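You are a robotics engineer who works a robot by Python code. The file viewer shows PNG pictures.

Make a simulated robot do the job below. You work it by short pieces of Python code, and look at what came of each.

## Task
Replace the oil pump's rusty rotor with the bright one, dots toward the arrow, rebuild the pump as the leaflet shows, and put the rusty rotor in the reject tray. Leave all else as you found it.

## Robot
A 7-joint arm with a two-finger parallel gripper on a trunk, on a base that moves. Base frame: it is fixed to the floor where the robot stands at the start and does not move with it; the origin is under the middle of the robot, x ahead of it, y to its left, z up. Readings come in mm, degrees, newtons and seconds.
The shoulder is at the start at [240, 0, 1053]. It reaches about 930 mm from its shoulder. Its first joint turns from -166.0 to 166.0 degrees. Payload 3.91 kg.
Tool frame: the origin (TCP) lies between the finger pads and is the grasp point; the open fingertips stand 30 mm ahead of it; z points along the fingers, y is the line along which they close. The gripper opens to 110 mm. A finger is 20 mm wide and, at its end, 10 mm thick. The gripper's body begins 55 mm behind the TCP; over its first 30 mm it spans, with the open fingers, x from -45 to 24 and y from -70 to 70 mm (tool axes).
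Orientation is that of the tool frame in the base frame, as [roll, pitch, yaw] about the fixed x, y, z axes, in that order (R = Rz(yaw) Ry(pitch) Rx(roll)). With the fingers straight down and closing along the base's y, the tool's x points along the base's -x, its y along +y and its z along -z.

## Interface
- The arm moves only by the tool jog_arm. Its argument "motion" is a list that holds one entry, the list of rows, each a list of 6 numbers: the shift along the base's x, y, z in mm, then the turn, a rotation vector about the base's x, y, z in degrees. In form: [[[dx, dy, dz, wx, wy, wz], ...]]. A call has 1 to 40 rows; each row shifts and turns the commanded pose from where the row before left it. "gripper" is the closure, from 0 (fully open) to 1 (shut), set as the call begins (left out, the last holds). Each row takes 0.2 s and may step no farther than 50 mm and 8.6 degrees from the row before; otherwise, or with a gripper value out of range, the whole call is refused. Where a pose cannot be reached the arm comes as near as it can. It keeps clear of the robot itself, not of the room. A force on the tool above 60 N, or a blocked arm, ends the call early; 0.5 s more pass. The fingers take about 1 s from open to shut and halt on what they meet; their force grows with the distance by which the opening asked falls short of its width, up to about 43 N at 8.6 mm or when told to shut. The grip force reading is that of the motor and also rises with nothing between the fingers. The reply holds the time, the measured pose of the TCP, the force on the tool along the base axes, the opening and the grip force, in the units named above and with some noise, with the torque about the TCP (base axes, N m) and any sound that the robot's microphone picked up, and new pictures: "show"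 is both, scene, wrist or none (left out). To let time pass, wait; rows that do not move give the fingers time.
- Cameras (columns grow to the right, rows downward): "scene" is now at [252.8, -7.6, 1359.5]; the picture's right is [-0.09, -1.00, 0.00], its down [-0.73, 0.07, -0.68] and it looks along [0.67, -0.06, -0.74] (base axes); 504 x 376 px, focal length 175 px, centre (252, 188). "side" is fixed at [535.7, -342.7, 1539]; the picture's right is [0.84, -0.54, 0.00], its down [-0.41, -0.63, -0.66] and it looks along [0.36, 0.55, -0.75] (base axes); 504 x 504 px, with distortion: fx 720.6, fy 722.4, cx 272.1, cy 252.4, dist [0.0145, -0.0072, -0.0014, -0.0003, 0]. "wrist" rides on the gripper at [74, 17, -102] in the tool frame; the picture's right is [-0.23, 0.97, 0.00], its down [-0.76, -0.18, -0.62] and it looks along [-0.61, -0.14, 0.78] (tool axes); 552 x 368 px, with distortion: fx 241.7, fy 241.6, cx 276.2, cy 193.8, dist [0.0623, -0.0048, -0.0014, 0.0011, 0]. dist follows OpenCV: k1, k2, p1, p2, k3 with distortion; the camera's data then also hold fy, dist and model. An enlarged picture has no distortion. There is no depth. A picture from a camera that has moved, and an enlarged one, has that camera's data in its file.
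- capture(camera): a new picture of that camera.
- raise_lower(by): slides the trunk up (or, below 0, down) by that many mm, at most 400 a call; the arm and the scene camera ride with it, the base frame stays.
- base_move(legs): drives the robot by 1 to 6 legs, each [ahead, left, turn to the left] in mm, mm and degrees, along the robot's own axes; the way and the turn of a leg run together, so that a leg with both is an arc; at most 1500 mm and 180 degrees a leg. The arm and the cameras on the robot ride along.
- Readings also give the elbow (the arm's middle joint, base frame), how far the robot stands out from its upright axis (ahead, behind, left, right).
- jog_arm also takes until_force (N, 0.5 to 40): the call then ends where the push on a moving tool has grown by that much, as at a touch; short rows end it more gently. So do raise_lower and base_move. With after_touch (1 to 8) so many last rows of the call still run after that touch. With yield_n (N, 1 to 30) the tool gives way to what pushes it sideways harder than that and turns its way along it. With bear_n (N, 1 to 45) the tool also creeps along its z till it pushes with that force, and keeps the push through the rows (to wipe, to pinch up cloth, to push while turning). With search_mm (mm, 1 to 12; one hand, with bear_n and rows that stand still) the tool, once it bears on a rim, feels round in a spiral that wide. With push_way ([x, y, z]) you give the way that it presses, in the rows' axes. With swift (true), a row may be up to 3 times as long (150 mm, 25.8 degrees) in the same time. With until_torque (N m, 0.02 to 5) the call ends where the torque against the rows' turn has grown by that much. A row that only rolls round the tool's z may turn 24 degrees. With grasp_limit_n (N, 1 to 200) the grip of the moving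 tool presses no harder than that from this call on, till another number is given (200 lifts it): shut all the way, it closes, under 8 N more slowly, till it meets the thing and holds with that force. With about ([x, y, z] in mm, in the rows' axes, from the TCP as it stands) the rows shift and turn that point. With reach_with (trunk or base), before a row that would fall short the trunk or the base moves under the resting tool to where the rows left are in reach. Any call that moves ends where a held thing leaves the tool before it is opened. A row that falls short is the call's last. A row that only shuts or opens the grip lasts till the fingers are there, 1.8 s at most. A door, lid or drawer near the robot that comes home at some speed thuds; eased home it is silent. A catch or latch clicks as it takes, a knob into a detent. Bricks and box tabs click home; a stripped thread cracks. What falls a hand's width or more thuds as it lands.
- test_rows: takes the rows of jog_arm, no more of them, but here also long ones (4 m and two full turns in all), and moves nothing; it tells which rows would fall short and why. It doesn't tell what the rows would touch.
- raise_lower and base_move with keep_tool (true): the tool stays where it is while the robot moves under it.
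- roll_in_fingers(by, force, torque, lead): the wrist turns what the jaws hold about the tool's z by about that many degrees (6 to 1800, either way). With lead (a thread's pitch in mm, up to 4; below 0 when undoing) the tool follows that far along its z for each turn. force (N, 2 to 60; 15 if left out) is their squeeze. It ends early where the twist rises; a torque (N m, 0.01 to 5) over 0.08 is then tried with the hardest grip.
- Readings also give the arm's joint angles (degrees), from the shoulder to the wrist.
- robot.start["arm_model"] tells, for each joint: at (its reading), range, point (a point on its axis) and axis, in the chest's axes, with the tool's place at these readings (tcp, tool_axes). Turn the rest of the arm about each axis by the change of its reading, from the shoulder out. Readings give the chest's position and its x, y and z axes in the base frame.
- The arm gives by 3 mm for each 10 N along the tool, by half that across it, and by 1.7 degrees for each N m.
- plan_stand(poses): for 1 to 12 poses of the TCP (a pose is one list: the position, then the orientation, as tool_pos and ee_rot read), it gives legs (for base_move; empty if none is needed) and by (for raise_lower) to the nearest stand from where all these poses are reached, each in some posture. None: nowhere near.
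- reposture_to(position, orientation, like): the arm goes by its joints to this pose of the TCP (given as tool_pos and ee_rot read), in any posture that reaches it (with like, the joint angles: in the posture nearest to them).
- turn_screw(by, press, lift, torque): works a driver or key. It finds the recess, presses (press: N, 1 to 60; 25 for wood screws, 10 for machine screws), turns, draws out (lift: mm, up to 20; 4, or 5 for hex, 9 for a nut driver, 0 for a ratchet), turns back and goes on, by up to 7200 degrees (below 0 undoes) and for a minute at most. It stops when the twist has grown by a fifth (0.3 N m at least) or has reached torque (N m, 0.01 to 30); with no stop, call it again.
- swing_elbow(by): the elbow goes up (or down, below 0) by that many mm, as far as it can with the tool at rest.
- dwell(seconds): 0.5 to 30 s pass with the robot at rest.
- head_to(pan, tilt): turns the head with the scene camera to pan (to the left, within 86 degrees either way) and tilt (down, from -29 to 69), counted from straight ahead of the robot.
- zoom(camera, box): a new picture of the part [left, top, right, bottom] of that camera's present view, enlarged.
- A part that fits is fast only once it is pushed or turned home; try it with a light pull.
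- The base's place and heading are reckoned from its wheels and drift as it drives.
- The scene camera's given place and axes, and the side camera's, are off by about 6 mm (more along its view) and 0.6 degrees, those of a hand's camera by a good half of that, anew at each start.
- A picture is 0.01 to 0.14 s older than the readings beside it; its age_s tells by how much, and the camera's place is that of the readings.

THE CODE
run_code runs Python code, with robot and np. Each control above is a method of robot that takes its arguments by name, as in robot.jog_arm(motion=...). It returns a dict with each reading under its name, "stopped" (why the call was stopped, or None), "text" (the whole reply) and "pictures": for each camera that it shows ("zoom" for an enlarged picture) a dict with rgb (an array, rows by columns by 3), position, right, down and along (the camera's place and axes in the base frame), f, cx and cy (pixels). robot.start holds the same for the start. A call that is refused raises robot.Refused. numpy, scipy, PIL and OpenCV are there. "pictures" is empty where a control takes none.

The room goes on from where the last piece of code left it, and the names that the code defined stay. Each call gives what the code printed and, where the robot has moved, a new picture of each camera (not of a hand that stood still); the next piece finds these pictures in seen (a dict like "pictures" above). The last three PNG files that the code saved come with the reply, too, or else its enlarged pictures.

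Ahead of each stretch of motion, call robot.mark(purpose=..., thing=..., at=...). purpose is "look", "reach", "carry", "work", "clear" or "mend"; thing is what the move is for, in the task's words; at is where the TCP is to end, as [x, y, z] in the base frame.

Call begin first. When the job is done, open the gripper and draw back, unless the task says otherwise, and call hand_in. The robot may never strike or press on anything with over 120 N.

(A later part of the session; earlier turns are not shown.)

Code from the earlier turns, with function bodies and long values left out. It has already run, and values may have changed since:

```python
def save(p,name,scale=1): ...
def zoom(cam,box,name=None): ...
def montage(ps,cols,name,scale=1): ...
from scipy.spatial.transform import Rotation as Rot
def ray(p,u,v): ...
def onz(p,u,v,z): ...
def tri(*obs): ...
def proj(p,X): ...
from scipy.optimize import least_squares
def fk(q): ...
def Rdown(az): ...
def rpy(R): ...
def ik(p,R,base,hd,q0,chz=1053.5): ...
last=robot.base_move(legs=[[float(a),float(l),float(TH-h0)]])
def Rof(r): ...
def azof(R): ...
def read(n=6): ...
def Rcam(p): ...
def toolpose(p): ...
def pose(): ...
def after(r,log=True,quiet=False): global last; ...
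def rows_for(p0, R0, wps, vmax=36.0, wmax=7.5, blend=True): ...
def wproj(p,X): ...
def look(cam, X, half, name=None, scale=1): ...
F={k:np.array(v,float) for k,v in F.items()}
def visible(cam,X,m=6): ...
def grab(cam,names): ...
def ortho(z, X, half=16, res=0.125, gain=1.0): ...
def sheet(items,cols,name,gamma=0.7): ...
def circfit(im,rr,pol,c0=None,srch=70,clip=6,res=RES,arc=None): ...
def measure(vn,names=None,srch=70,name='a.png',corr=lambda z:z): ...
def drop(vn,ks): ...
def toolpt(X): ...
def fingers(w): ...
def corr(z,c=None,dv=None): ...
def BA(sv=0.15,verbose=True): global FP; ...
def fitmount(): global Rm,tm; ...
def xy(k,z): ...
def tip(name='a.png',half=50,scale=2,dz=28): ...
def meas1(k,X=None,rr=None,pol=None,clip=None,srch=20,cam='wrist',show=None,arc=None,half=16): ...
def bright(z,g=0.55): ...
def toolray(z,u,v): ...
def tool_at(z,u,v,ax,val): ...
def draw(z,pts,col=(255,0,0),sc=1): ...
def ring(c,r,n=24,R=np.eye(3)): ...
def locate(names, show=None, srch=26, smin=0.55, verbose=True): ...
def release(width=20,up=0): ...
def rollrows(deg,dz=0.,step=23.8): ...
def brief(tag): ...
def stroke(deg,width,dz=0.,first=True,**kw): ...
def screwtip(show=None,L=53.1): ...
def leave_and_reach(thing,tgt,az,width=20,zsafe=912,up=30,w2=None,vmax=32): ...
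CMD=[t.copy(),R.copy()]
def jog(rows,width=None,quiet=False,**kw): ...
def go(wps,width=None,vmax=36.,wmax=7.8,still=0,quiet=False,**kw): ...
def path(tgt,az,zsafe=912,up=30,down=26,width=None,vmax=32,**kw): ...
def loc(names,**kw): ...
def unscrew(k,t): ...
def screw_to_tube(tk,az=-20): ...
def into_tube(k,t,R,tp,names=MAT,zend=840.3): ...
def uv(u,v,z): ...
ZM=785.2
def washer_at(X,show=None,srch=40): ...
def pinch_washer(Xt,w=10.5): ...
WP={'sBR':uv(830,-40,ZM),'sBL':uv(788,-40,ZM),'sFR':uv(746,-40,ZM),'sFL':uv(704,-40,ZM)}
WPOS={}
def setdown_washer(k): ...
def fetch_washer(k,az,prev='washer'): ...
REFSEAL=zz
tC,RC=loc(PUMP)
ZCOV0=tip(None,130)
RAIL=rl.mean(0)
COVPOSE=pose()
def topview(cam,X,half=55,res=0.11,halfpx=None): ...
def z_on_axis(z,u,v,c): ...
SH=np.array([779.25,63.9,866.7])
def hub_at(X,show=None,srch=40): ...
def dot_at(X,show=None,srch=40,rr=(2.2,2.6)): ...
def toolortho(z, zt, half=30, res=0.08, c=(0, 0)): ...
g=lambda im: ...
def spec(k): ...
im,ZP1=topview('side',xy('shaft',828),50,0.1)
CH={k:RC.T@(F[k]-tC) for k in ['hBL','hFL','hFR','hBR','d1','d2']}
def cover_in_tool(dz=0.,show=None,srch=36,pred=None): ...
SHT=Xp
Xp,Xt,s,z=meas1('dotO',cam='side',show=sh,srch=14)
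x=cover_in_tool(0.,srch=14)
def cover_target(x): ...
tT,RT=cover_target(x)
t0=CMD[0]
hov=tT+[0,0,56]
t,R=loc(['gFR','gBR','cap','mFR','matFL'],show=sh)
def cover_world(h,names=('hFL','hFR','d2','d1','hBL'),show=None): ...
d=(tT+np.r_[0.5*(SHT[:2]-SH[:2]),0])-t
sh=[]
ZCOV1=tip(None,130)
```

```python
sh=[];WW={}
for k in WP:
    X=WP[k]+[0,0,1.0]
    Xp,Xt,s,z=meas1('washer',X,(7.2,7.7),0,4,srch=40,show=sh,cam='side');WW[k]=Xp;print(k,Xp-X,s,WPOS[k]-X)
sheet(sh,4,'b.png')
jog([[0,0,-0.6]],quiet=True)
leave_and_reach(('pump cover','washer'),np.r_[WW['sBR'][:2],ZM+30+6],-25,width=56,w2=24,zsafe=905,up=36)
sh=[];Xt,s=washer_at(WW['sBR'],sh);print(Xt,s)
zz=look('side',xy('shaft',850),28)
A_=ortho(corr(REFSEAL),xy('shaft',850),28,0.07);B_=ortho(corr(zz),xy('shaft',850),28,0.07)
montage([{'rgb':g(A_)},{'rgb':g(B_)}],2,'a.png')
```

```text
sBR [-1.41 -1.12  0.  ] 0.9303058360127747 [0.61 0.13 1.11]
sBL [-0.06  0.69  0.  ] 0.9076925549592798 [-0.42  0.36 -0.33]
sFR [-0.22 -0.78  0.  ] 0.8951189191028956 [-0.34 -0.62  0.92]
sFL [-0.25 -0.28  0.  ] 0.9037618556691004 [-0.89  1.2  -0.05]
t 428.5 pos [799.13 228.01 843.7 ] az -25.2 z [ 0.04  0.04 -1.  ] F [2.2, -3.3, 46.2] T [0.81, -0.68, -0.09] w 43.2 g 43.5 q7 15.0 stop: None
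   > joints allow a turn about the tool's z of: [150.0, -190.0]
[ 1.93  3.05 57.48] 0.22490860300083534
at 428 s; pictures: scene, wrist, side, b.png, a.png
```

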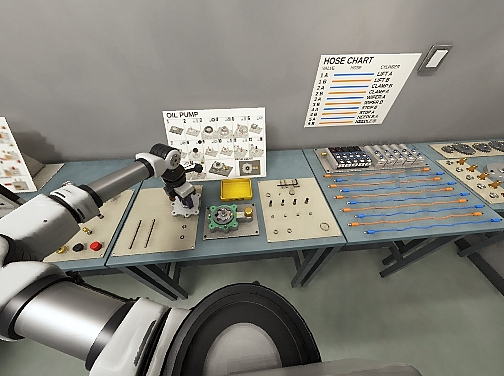

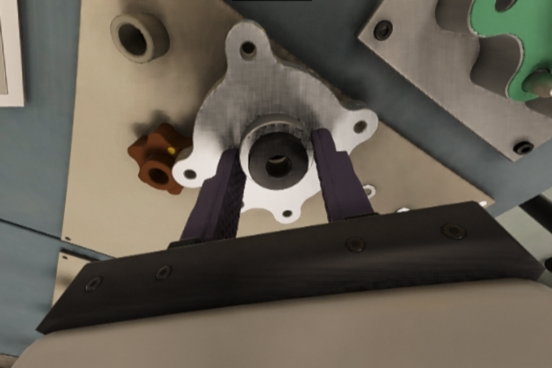

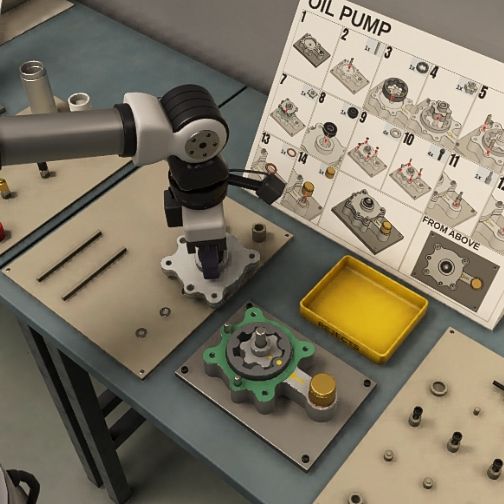

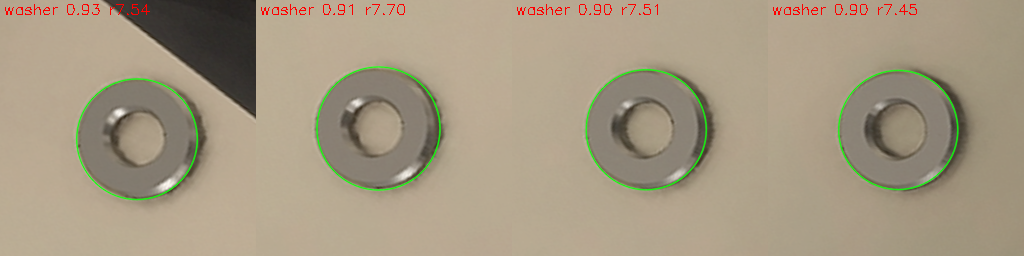

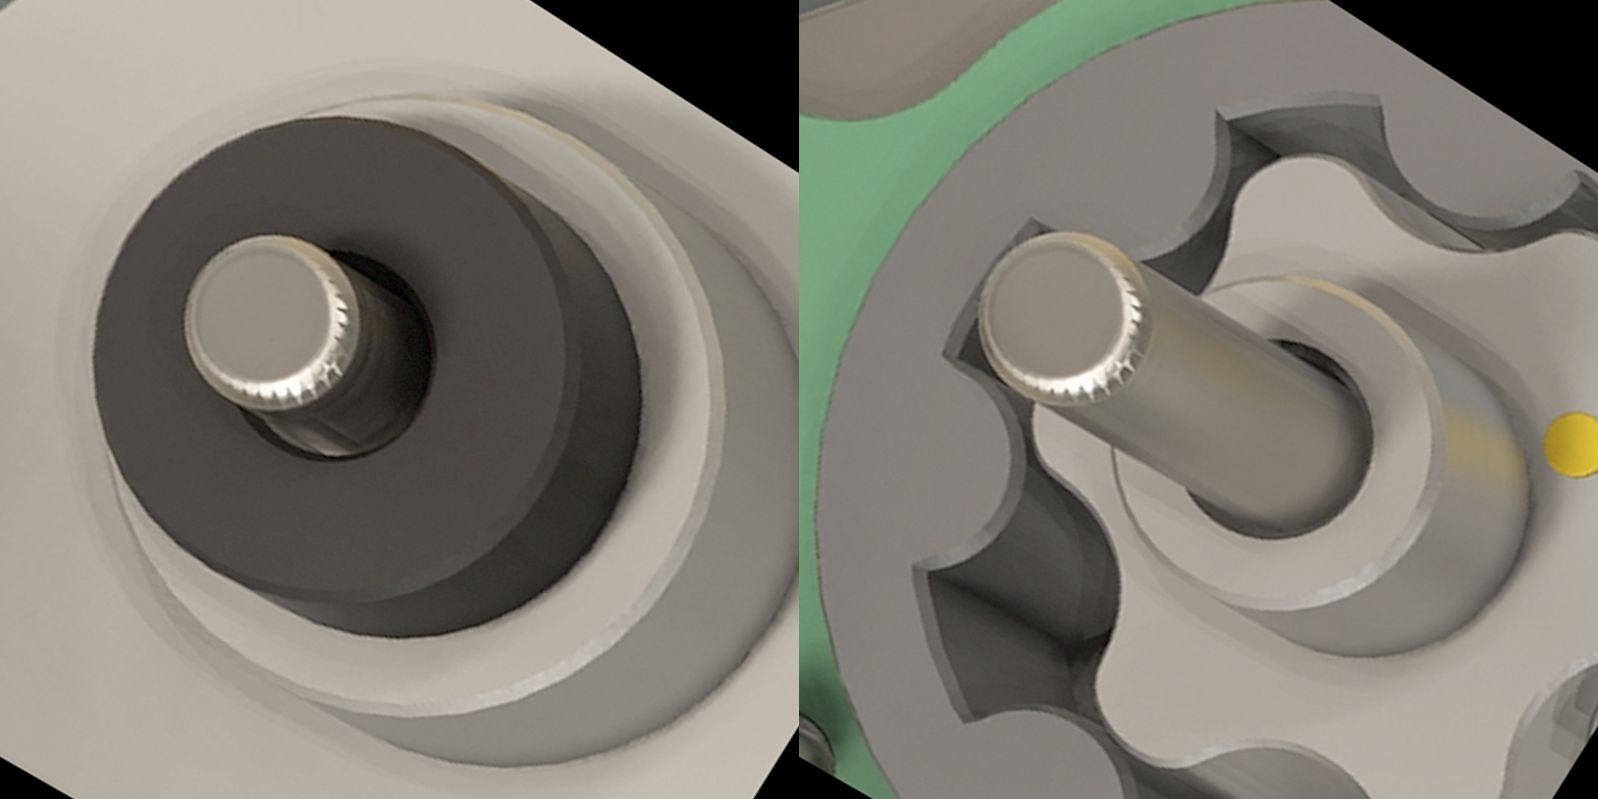

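```python
a=look('side',uv(850,-20,800),60);b=look('scene',uv(850,-20,800),25)
robot.mark(purpose='mend',thing='pump cover',at=(CMD[0]+[0,0,60]).tolist())
jog([[0,0,8],[0,0,12],[0,0,14],[0,0,14],[0,0,12]])
c=look('side',uv(850,-20,810),60);d_=tip(None,170)
montage([bright(a,0.7),bright(b,0.7),bright(c,0.7),bright(d_,0.7)],2,'a.png',1.5)
```

```text
t 429.8 pos [795.38 228.16 880.81] az -24.7 z [ 0.01  0.   -1.  ] F [0.8, 0.2, -3.0] T [0.02, -0.02, 0.01] w 42.5 g 43.2 q7 16.9 stop: None
   > joints allow a turn about the tool's z of: [150.0, -180.0]
at 430 s; pictures: scene, wrist, side, a.png
```

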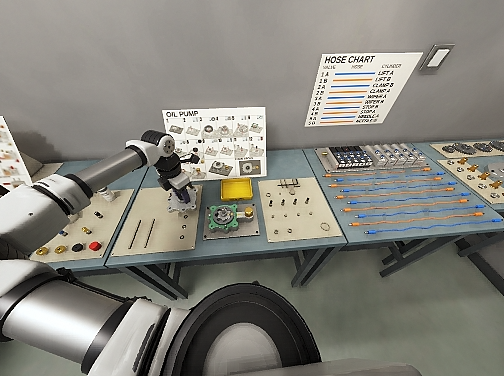

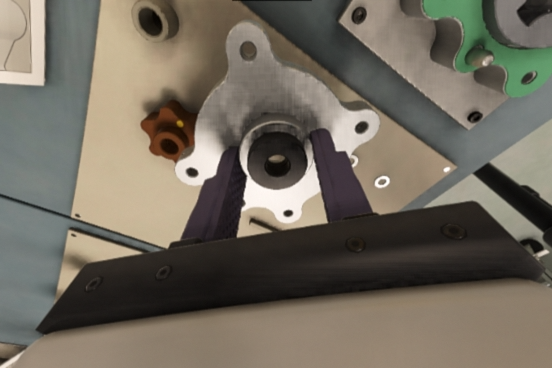

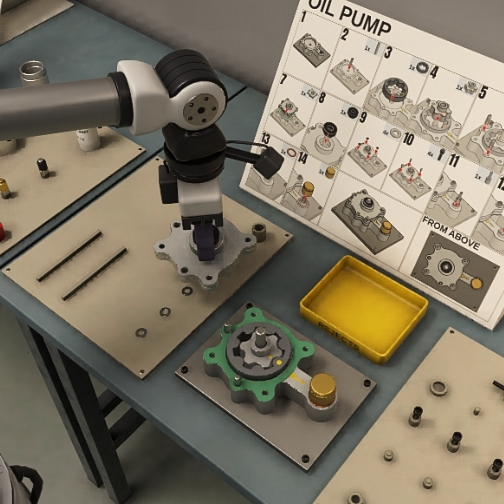

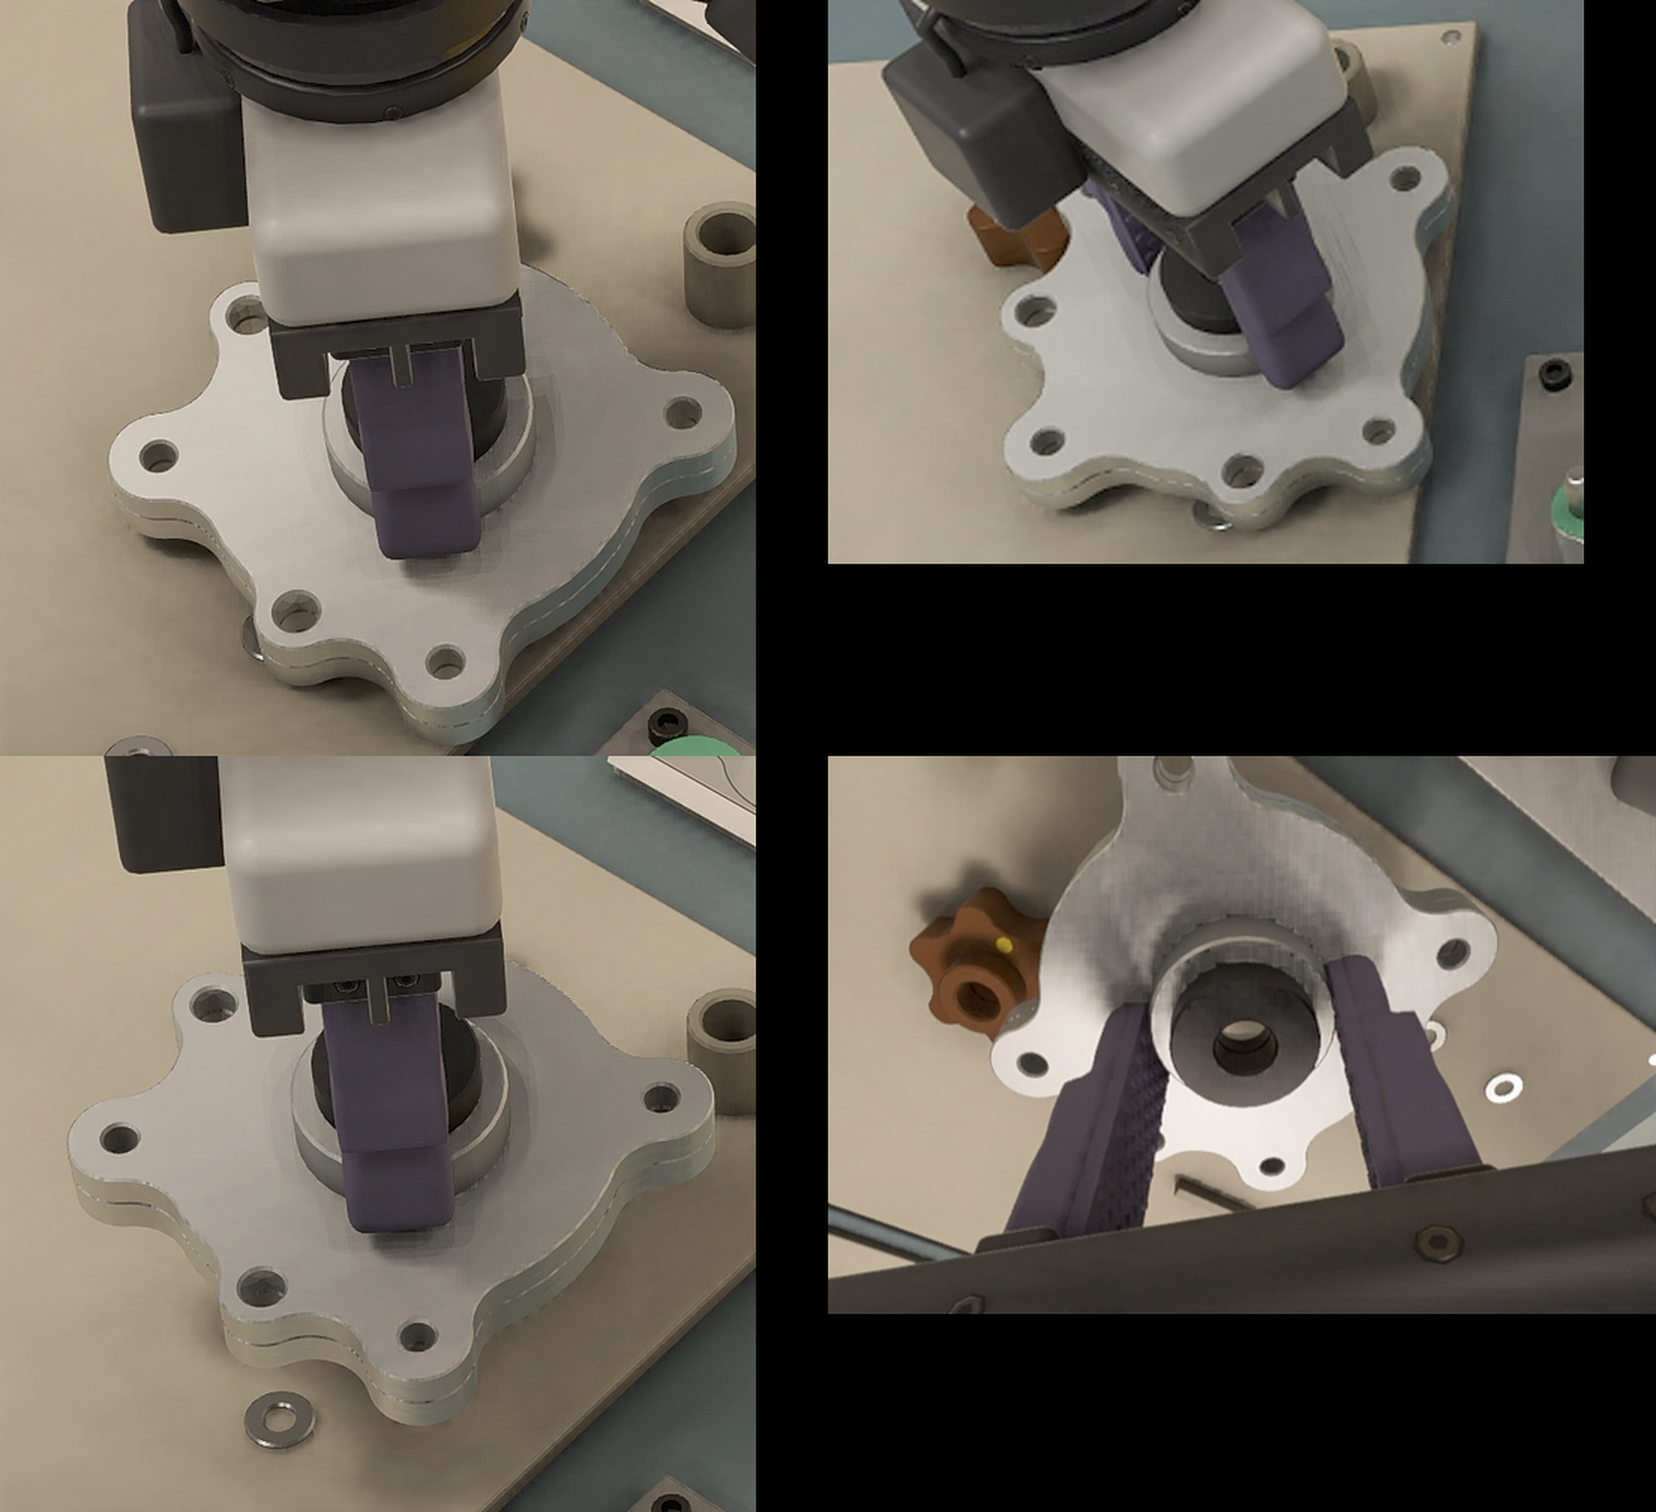

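```python
pw=dict(robot.capture(camera='wrist')['pictures']['wrist'],cam='wrist')
t,R=toolpose(pw)
man={'hBR':(248,50),'hFR':(361,127),'hBL':(192,172),'hFL':(288,213)}
def cov_model(x,v): return Rot.from_rotvec(x[3:],degrees=True).as_matrix()@(v-[0,0,32])+[0,0,32]+x[:3]
def fit_rays(rays,x0,tiltprior=5.):
    def f(x):
        r=[]
        for k,(o,d) in rays.items():
            P=cov_model(x,CH[k]);r+=list(np.cross(P-o,d)/0.08)
        return np.r_[r,x[3:5]/tiltprior]
    s=least_squares(f,x0,loss='soft_l1');cov=np.linalg.inv(s.jac.T@s.jac)
    print('x',s.x,'sd',np.sqrt(np.diag(cov)),{k:round(float(np.linalg.norm(s.fun[3*i:3*i+3])*0.08),2) for i,k in enumerate(rays)});return s.x
x=fit_rays({k:toolray(pw,*p) for k,p in man.items()},np.zeros(6))
def cover_fit(x,show=None,srch=20):
    t,R=pose();rays={}
    for k,v in CH.items():
        X=t+R@cov_model(x,v);rr,pol,clip=spec(k)
        Xp,Xt,s,z=meas1(k,X,(rr[0]-0.1,rr[1]+0.1),pol,clip,srch=srch,show=show)
        if s>0.75:
            C=R.T@(corr(z)['position']-t);rays[k]=(C,(Xt-C)/np.linalg.norm(Xt-C))
    return fit_rays(rays,x)
sh=[];x=cover_fit(x,sh);sheet(sh,6,'b.png')
ZP2=look('side',xy('shaft',828),62)
montage([{'rgb':g(ortho(corr(ZP1),xy('shaft',828),50,0.125))},{'rgb':g(ortho(corr(ZP2),xy('shaft',828),50,0.125))}],2,'a.png')
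save(bright(ZP2,0.7),'c.png',2)
```

```text
x [ 2.36 -0.59  3.64  3.36 -0.52 12.42] sd [0.11 0.05 0.18 0.16 0.18 0.06] {'hBR': 0.35, 'hFR': 0.08, 'hBL': 0.06, 'hFL': 0.02}
x [ 2.3  -0.49  2.79  3.25  0.01 12.43] sd [0.08 0.05 0.15 0.14 0.16 0.05] {'hBL': 0.03, 'hFL': 0.01, 'hFR': 0.03, 'hBR': 0.05}
at 430 s; pictures: b.png, a.png, c.png
```

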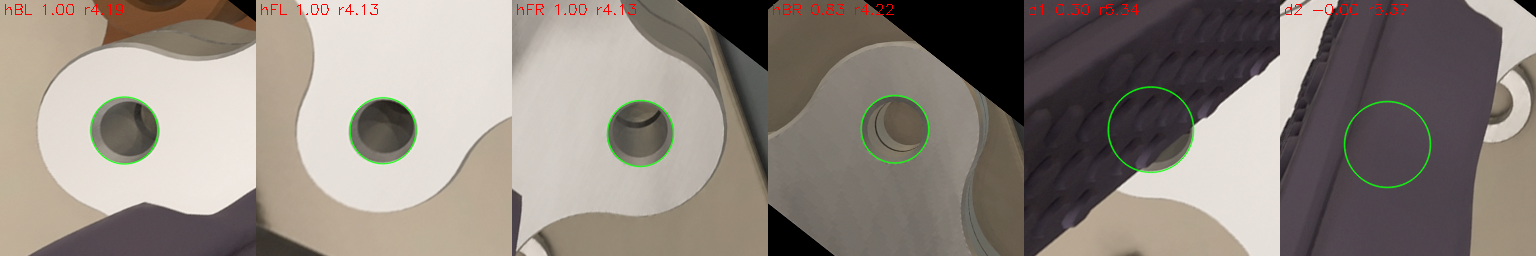

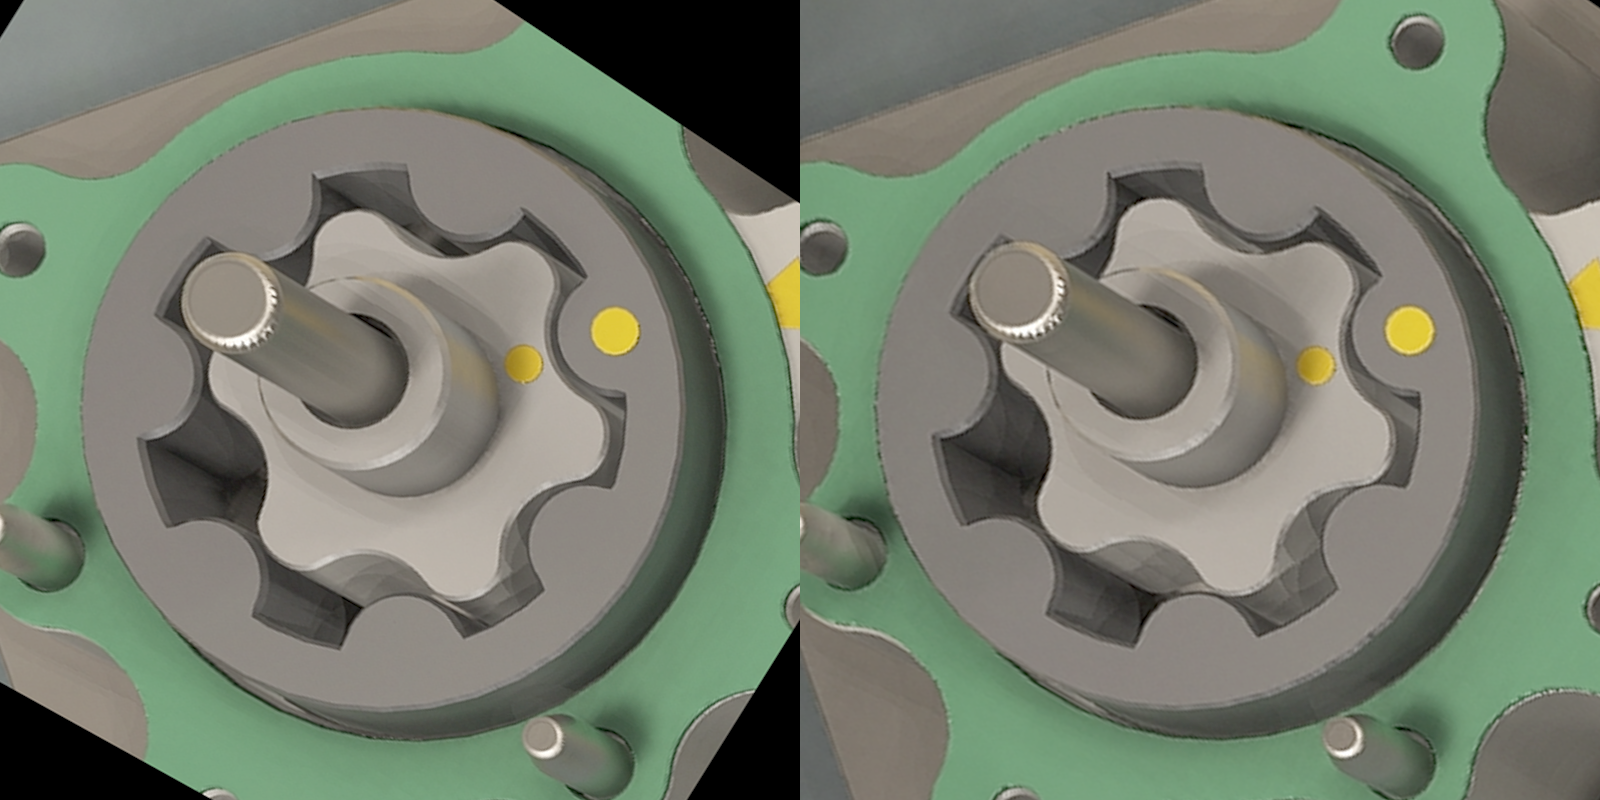

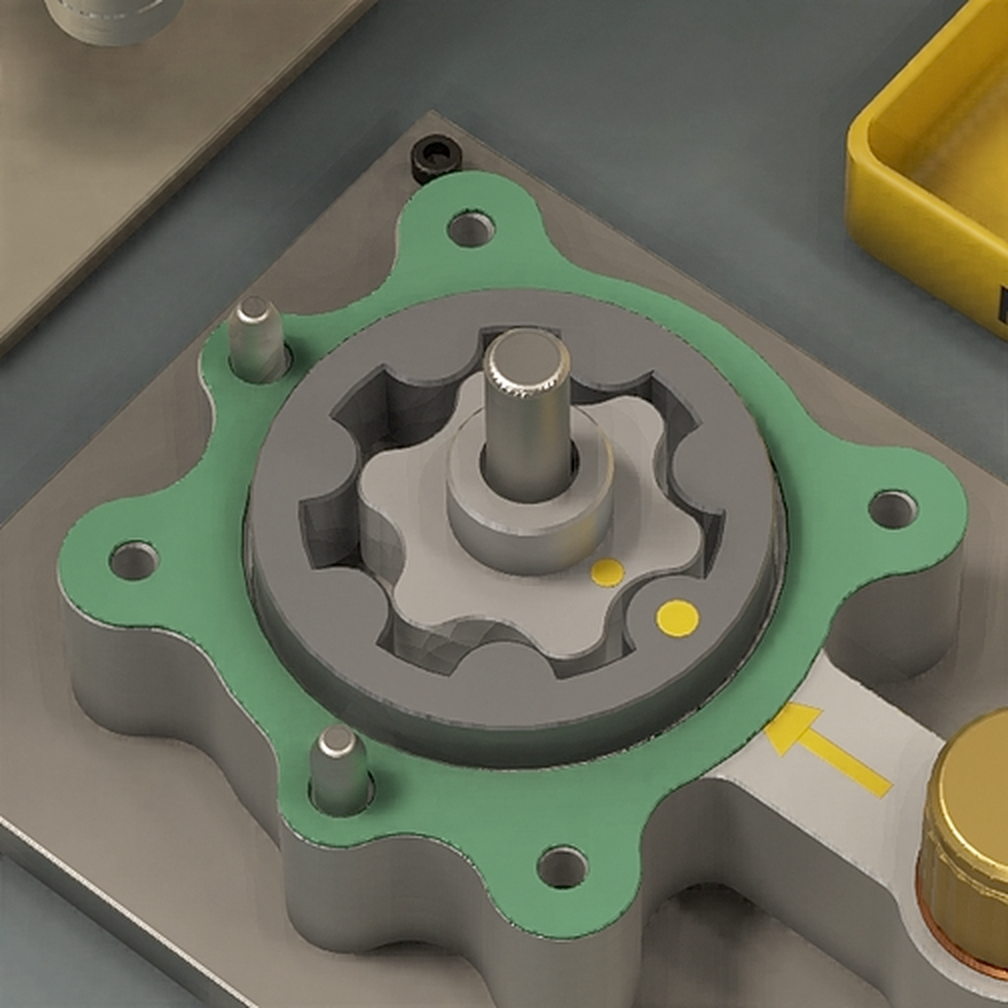

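```python
tT,RT=cover_target(x);print(tT,azof(RT),RT[:,2])
railshift=np.r_[COVPOSE[0][:2]-tC[:2],840.0-tC[2]]
tgt=tT+railshift+[0,0,7]
CMD[:]=pose()
robot.mark(purpose='mend',thing='pump cover',at=(tgt-[0,0,7]).tolist())
t0=CMD[0]
go([(t0+[0,0,8]+0.1*np.r_[(tgt-t0)[:2],0],CMD[1]),(np.r_[tgt[:2],888],RT),(tgt,RT)],vmax=26)
x=cover_fit(x)
save(bright(look('side',RAIL,55),0.7),'a.png',1.6)
```

```text
[778.2   66.25 870.53] -25.502758116353277 [-0.03 -0.05 -1.  ]
t 432.2 pos [656.57 333.75 851.16] az -25.5 z [-0.03 -0.05 -1.  ] F [-1.3, -0.7, -3.4] T [0.0, 0.0, 0.02] w 42.5 g 43.0 q7 39.2 stop: None
   > joints allow a turn about the tool's z of: [130.0, -170.0]
x [ 2.2  -0.44  2.88  3.38 -0.02 12.44] sd [0.07 0.05 0.15 0.14 0.16 0.05] {'hBL': 0.01, 'hFL': 0.01, 'hFR': 0.02, 'hBR': 0.02}
at 432 s; pictures: scene, wrist, side, a.png
```

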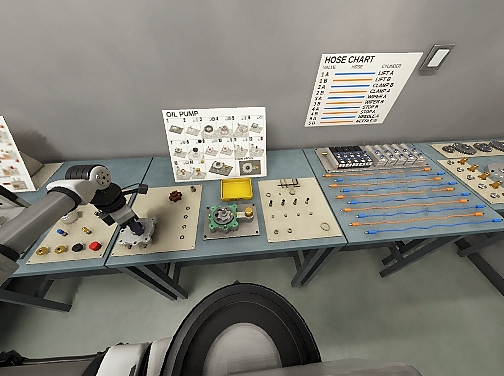

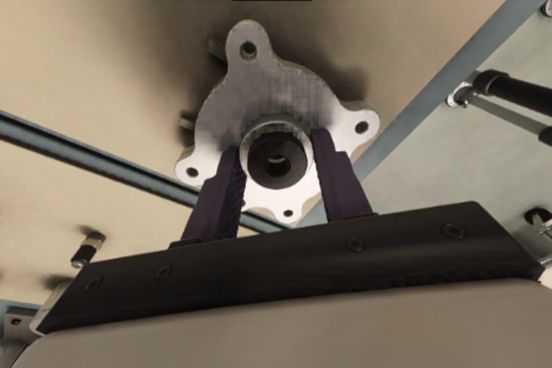

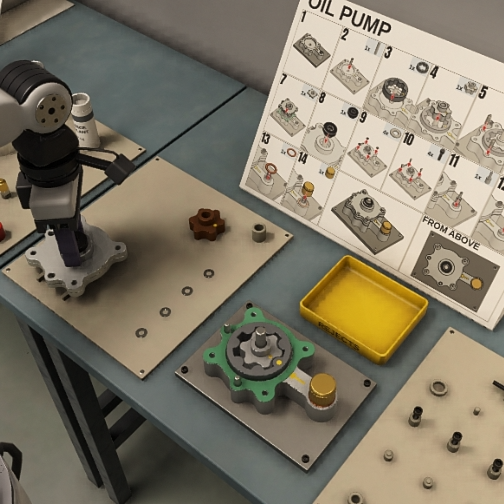

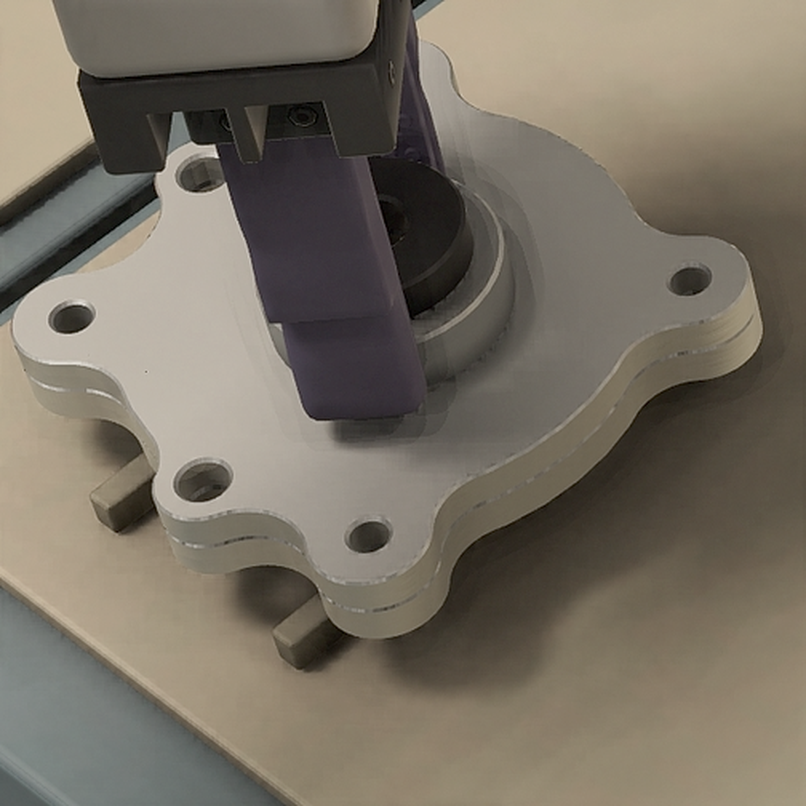

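```python
jog([[0,0,-3],[0,0,-2]]+[[0,0,-1.3]]*8,until_force=5,quiet=True);brief('touch');assert last['stopped']
def leave_and_reach(thing,tgt,az,width=20,zsafe=912,up=30,w2=None,vmax=32,purpose='reach',down=26):
    t,R=CMD
    robot.mark(purpose='clear',thing=thing[0],at=(t+[0,0,up]).tolist())
    if w2 is not None and w2<width:
        # rise clear first, and only then narrow the fingers
        jog([[0,0,0],[0,0,up*0.2],[0,0,up*0.4],[0,0,up*0.4]],width=width,quiet=True);up=0
    else: release(width)
    assert last['gripper_width']>width-1.5 and last['grip_force']<3,last['text']
    robot.mark(purpose=purpose,thing=thing[1],at=list(map(float,tgt)))
    path(tgt,az,zsafe,up,width=w2,vmax=vmax,down=down)
    assert last['grip_force']<3 and abs(last['contact_force'][2])<4
jog([[0,0,-0.6]],quiet=True)
leave_and_reach(('pump cover','bright rotor'),np.r_[SH[:2],862.8],-44,width=58,w2=38,zsafe=912,up=34,purpose='mend')
sh=[];t,R=loc(['gBL','gFL','gFR','gBR','cap'],show=sh)
Hp,Ht,s=hub_at(np.r_[SH[:2],840.1],sh,srch=24);print(Ht,s,R.T@(np.r_[SH[:2],840]-t))
sheet(sh,7,'c.png');save(bright(tip(None,110),0.7),'a.png',1.6)
```

```text
touch t 434.0 F [-0.3, -0.3, -2.2] T [0.0, -0.06, 0.02] w 42.1 q7 39.1 elb [327.2, 228.8, 1107.7] z 844.3 stopped in row 7: the force on the tool changed by as much as was asked; the commanded pose now lies on the row's line, as far along as the tool got
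t 439.2 pos [780.58  64.32 862.6 ] az -43.9 z [-0.01  0.   -1.  ] F [-0.4, 0.2, 0.6] T [-0.03, -0.01, 0.0] w 38.7 g 0.0 q7 8.8 stop: None
   > joints allow a turn about the tool's z of: [160.0, -180.0]
locate [780.33  63.13 862.01] d [-0.25 -1.19 -0.59] [-0.01 -0.01 -0.02] {'gFL': 0.12, 'gFR': 0.15, 'gBR': 0.08}
   cmd-true [-1.08  0.77  0.79] [ 0.01 -0.3  -0.07]
[-1.88 -1.07 22.5 ] 0.6945369378519137 [-1.23  0.11 22.02]
at 439 s; pictures: scene, wrist, side, c.png, a.png
```

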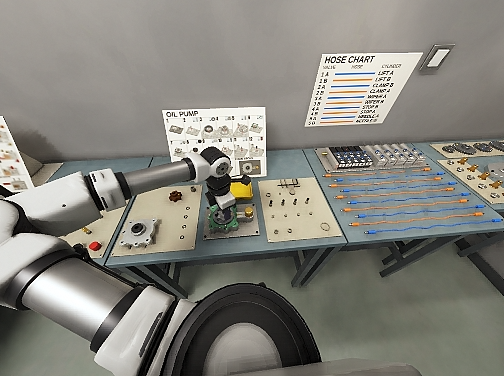

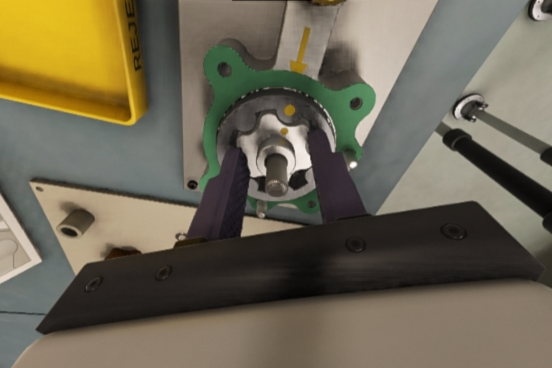

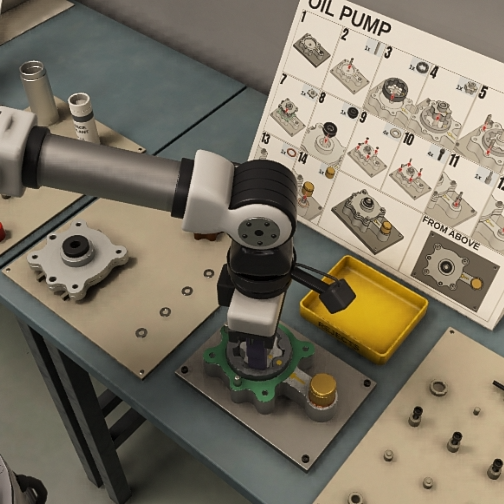

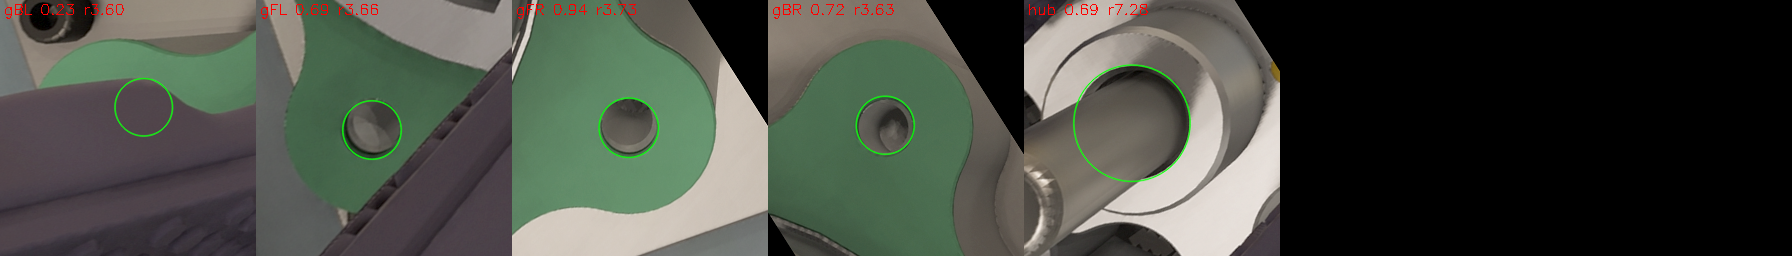

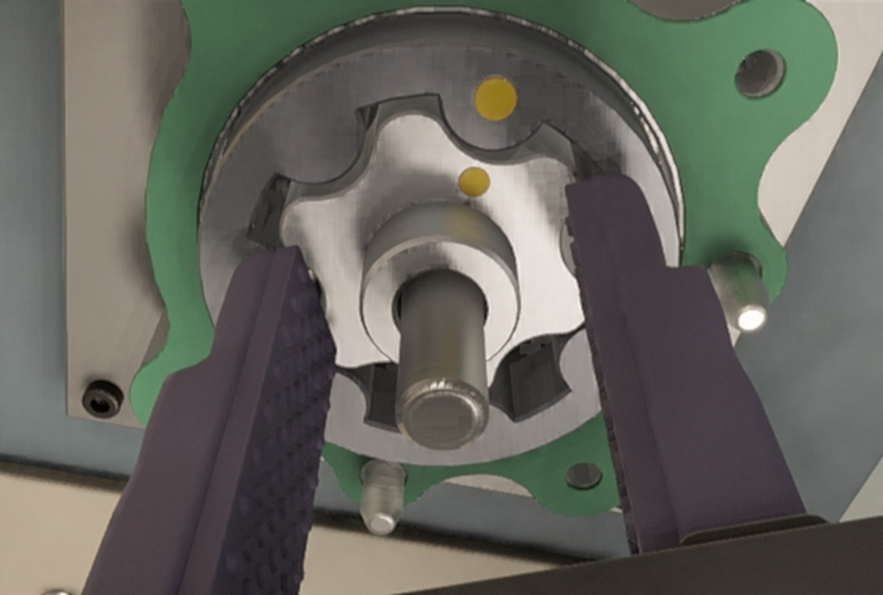

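```python
d=R@np.array([-1.2,-0.2,0]);d[2]=-1.2
jog([d],quiet=True)
jog([[0,0,0],[0,0,0,0,0,2.4],[0,0,0,0,0,2.4]],width=19)
sh=[];Hp,Ht,s=hub_at(np.r_[SH[:2],840.1],sh,srch=20)
Dp,Dt,s2,z=meas1('dot',np.array([784.4,49.5,828.1]),(2.2,2.5),0,5,srch=20,show=sh)
Op,Ot,s3,z=meas1('dotO',srch=20,show=sh)
print('inner dot az',np.degrees(np.arctan2(*(Dp-Hp)[1::-1])),'outer dot az',np.degrees(np.arctan2(*(Op-Hp)[1::-1])),'arrow -70.7')
sheet(sh,7,'c.png');save(bright(tip(None,110),0.7),'a.png',1.6)
```

```text
t 441.1 pos [777.95  65.63 861.22] az -39.4 z [-0. -0. -1.] F [1.3, -0.6, 0.9] T [-0.03, -0.01, 0.01] w 24.0 g 20.9 q7 4.7 stop: None
   > joints allow a turn about the tool's z of: [160.0, -180.0]
inner dot az -71.36084101500482 outer dot az -71.73218749951768 arrow -70.7
at 441 s; pictures: scene, wrist, side, c.png, a.png
```

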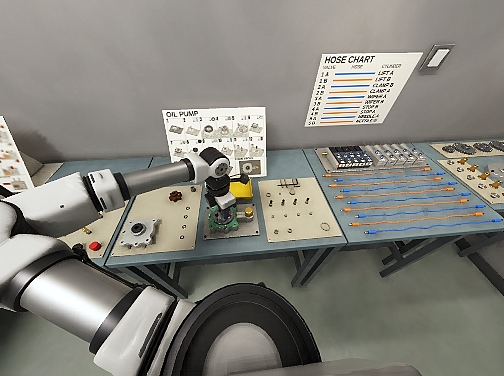

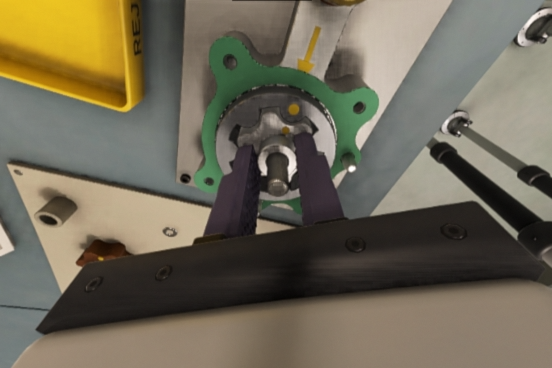

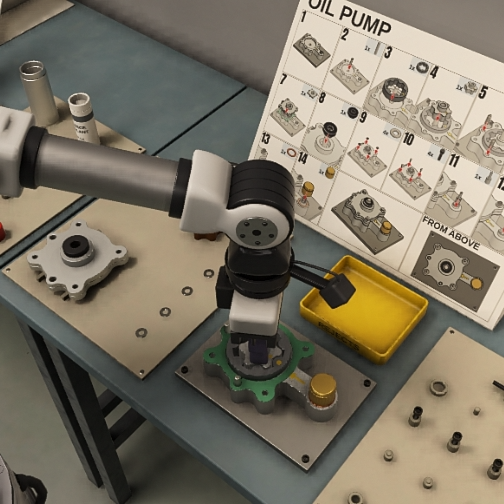

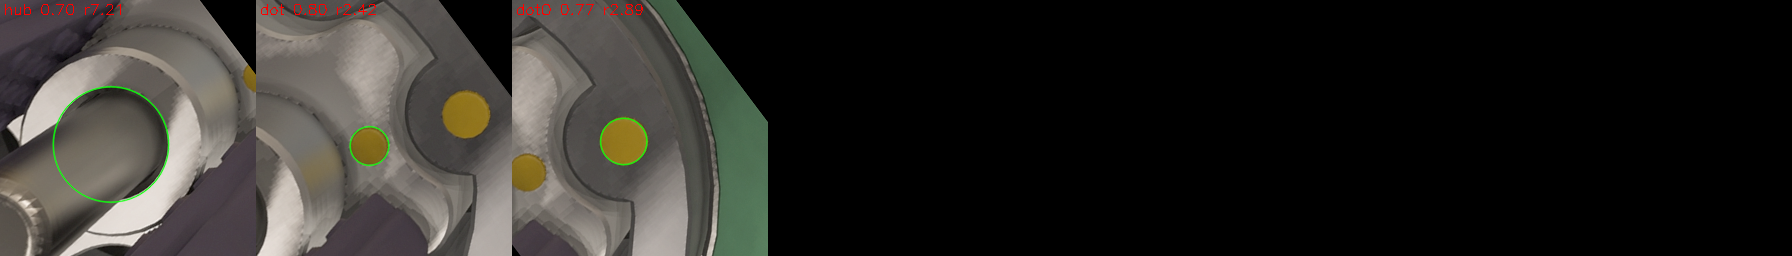

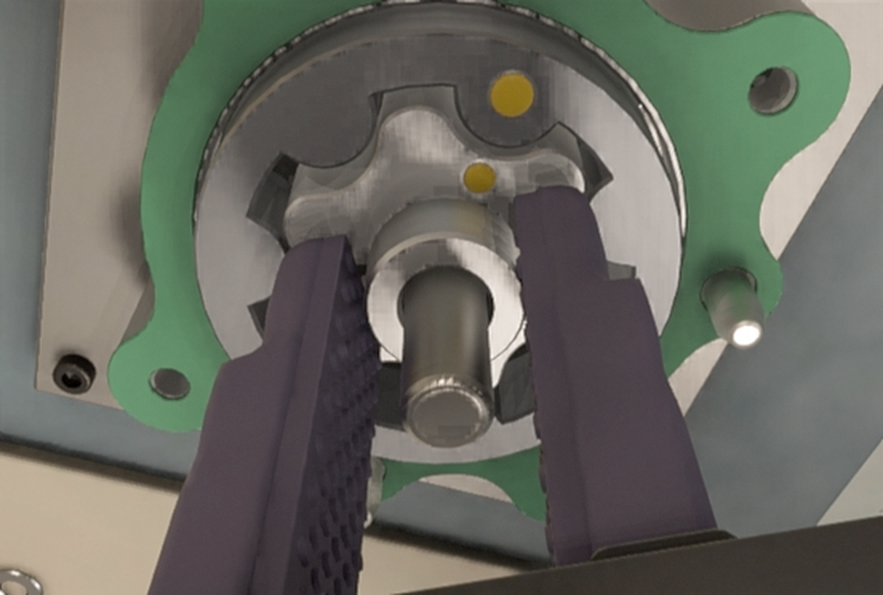

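```python
tgt=COVPOSE[0].copy();tgt[2]=843.5
leave_and_reach(('bright rotor','pump cover'),tgt,-38,width=38,w2=58,zsafe=907,up=45,purpose='mend')
im,ZP3=topview('side',xy('shaft',828),50,0.1)
save({'rgb':g(im)},'a.png',0.8)
sh=[];x=cover_in_tool(3.5,sh);sheet(sh,6,'b.png')
```

```text
t 445.2 pos [653.12 332.76 842.87] az -38.5 z [-0. -0. -1.] F [0.4, 0.6, -0.3] T [-0.01, 0.0, 0.0] w 57.7 g 0.0 q7 50.6 stop: None
   > joints allow a turn about the tool's z of: [120.0, -220.0]
cover shift/turn in tool [ 3.28 -1.3   2.18 -0.09  0.12 -0.59] {'hFL': 0.02, 'hFR': 0.06, 'hBR': 0.05, 'd1': 0.03}
at 445 s; pictures: scene, wrist, side, a.png, b.png
```

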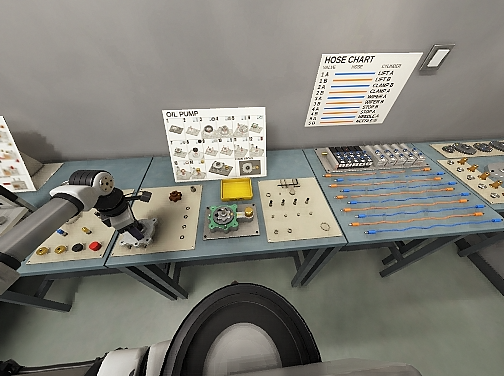

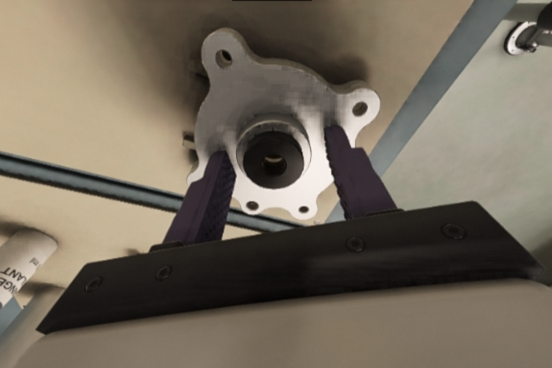

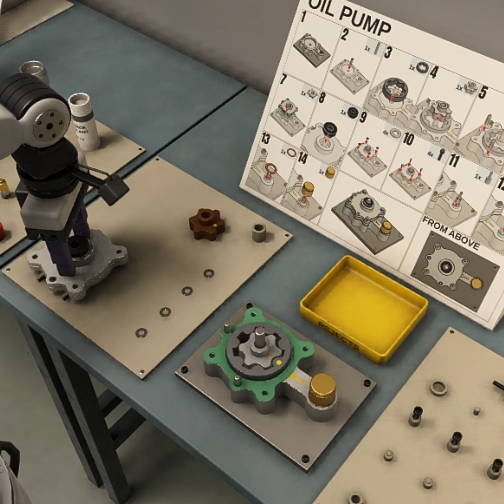

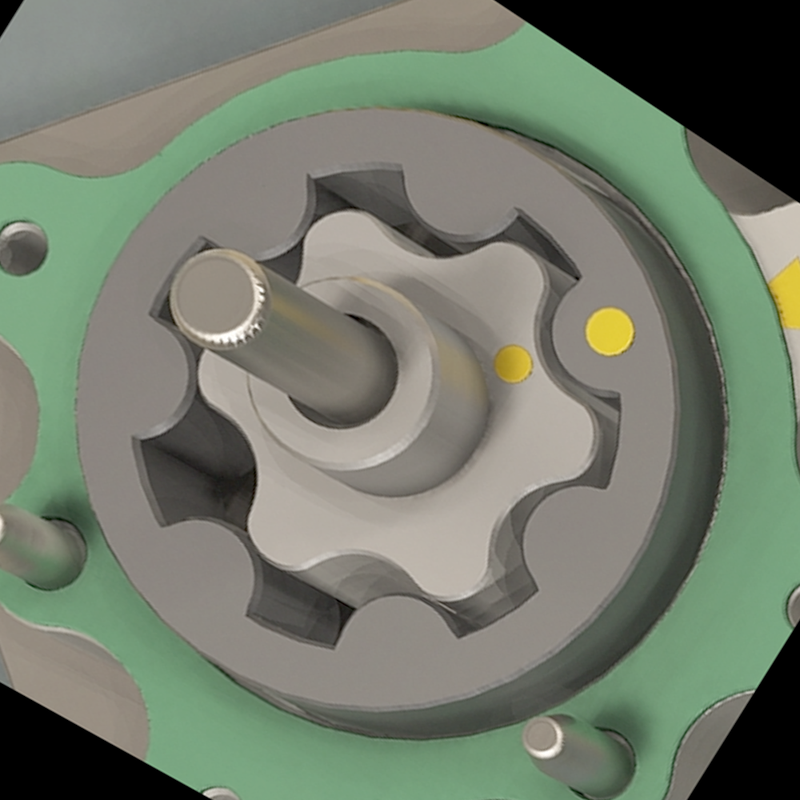

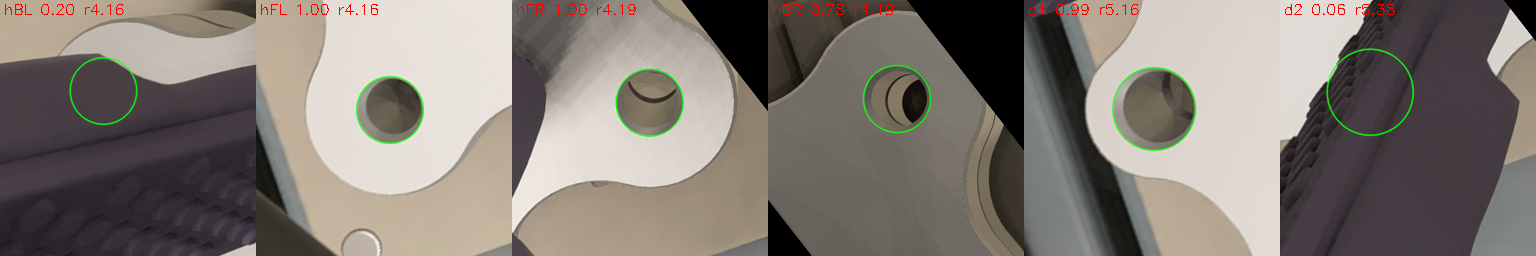

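```python
Xp,Xt,s,z=meas1('sh',SH,(4.3,4.6),0,2,cam='side',srch=20);print(Xp,s);SHT=Xp
R=CMD[1];jog([R@np.array([x[0]*0.9,x[1]*0.9,x[2]-0.2])],quiet=True)
jog([[0,0,0],[0,0,0]],width=0)
x=cover_in_tool(0.,srch=16)
tT,RT=cover_target(x);print(tT,azof(RT),RT[:,2])
robot.mark(purpose='mend',thing='pump cover',at=tT.tolist())
tn,Rn=pose();CMD[0]=(CMD[0]+tn)/2+0*tn;CMD[0]=tn.copy()
t0=CMD[0]
hov=tT+[0,0,56];hov[:2]+=0.5*(SHT[:2]-SH[:2])
go([(t0+[0,0,35],CMD[1]),(np.r_[t0[:2]+0.15*(hov[:2]-t0[:2]),915],RT),(np.r_[t0[:2]+0.6*(hov[:2]-t0[:2]),936],RT),(hov+[0,0,12],RT),(hov,RT)],vmax=28)
sh=[];D=cover_world(56,('hFL','hFR','d2'),sh);sheet(sh,6,'b.png')
```

```text
[778.53  63.84 866.7 ] 0.971392723741404
t 447.1 pos [658.15 331.6  841.5 ] az -38.4 z [-0.  0. -1.] F [-0.4, -1.0, 0.5] T [0.07, -0.1, 0.0] w 43.4 g 42.9 q7 50.1 stop: None
   > mean force: [-0.26, -0.16, 0.18]
   > joints allow a turn about the tool's z of: [120.0, -220.0]
cover shift/turn in tool [-0.38 -0.06  0.23 -0.05  0.18 -0.54] {'hFL': 0.01, 'hFR': 0.05, 'hBR': 0.05, 'd1': 0.04}
[779.76  63.66 867.98] -38.46282409262561 [-0.  0. -1.]
t 450.6 pos [781.29  62.03 922.13] az -38.9 z [-0.  0. -1.] F [-0.7, -0.3, -3.4] T [0.03, 0.02, 0.0] w 43.4 g 43.1 q7 5.3 stop: None
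   > joints allow a turn about the tool's z of: [170.0, -80.0]
hFL [ 2.14 -0.86 54.52] [0.21, 0.21]
hFR [ 2.04 -0.99 54.37] [0.12, 0.12]
d2 [ 2.12 -0.86 54.33] [0.16, 0.16]
at 451 s; pictures: scene, wrist, side, b.png
```

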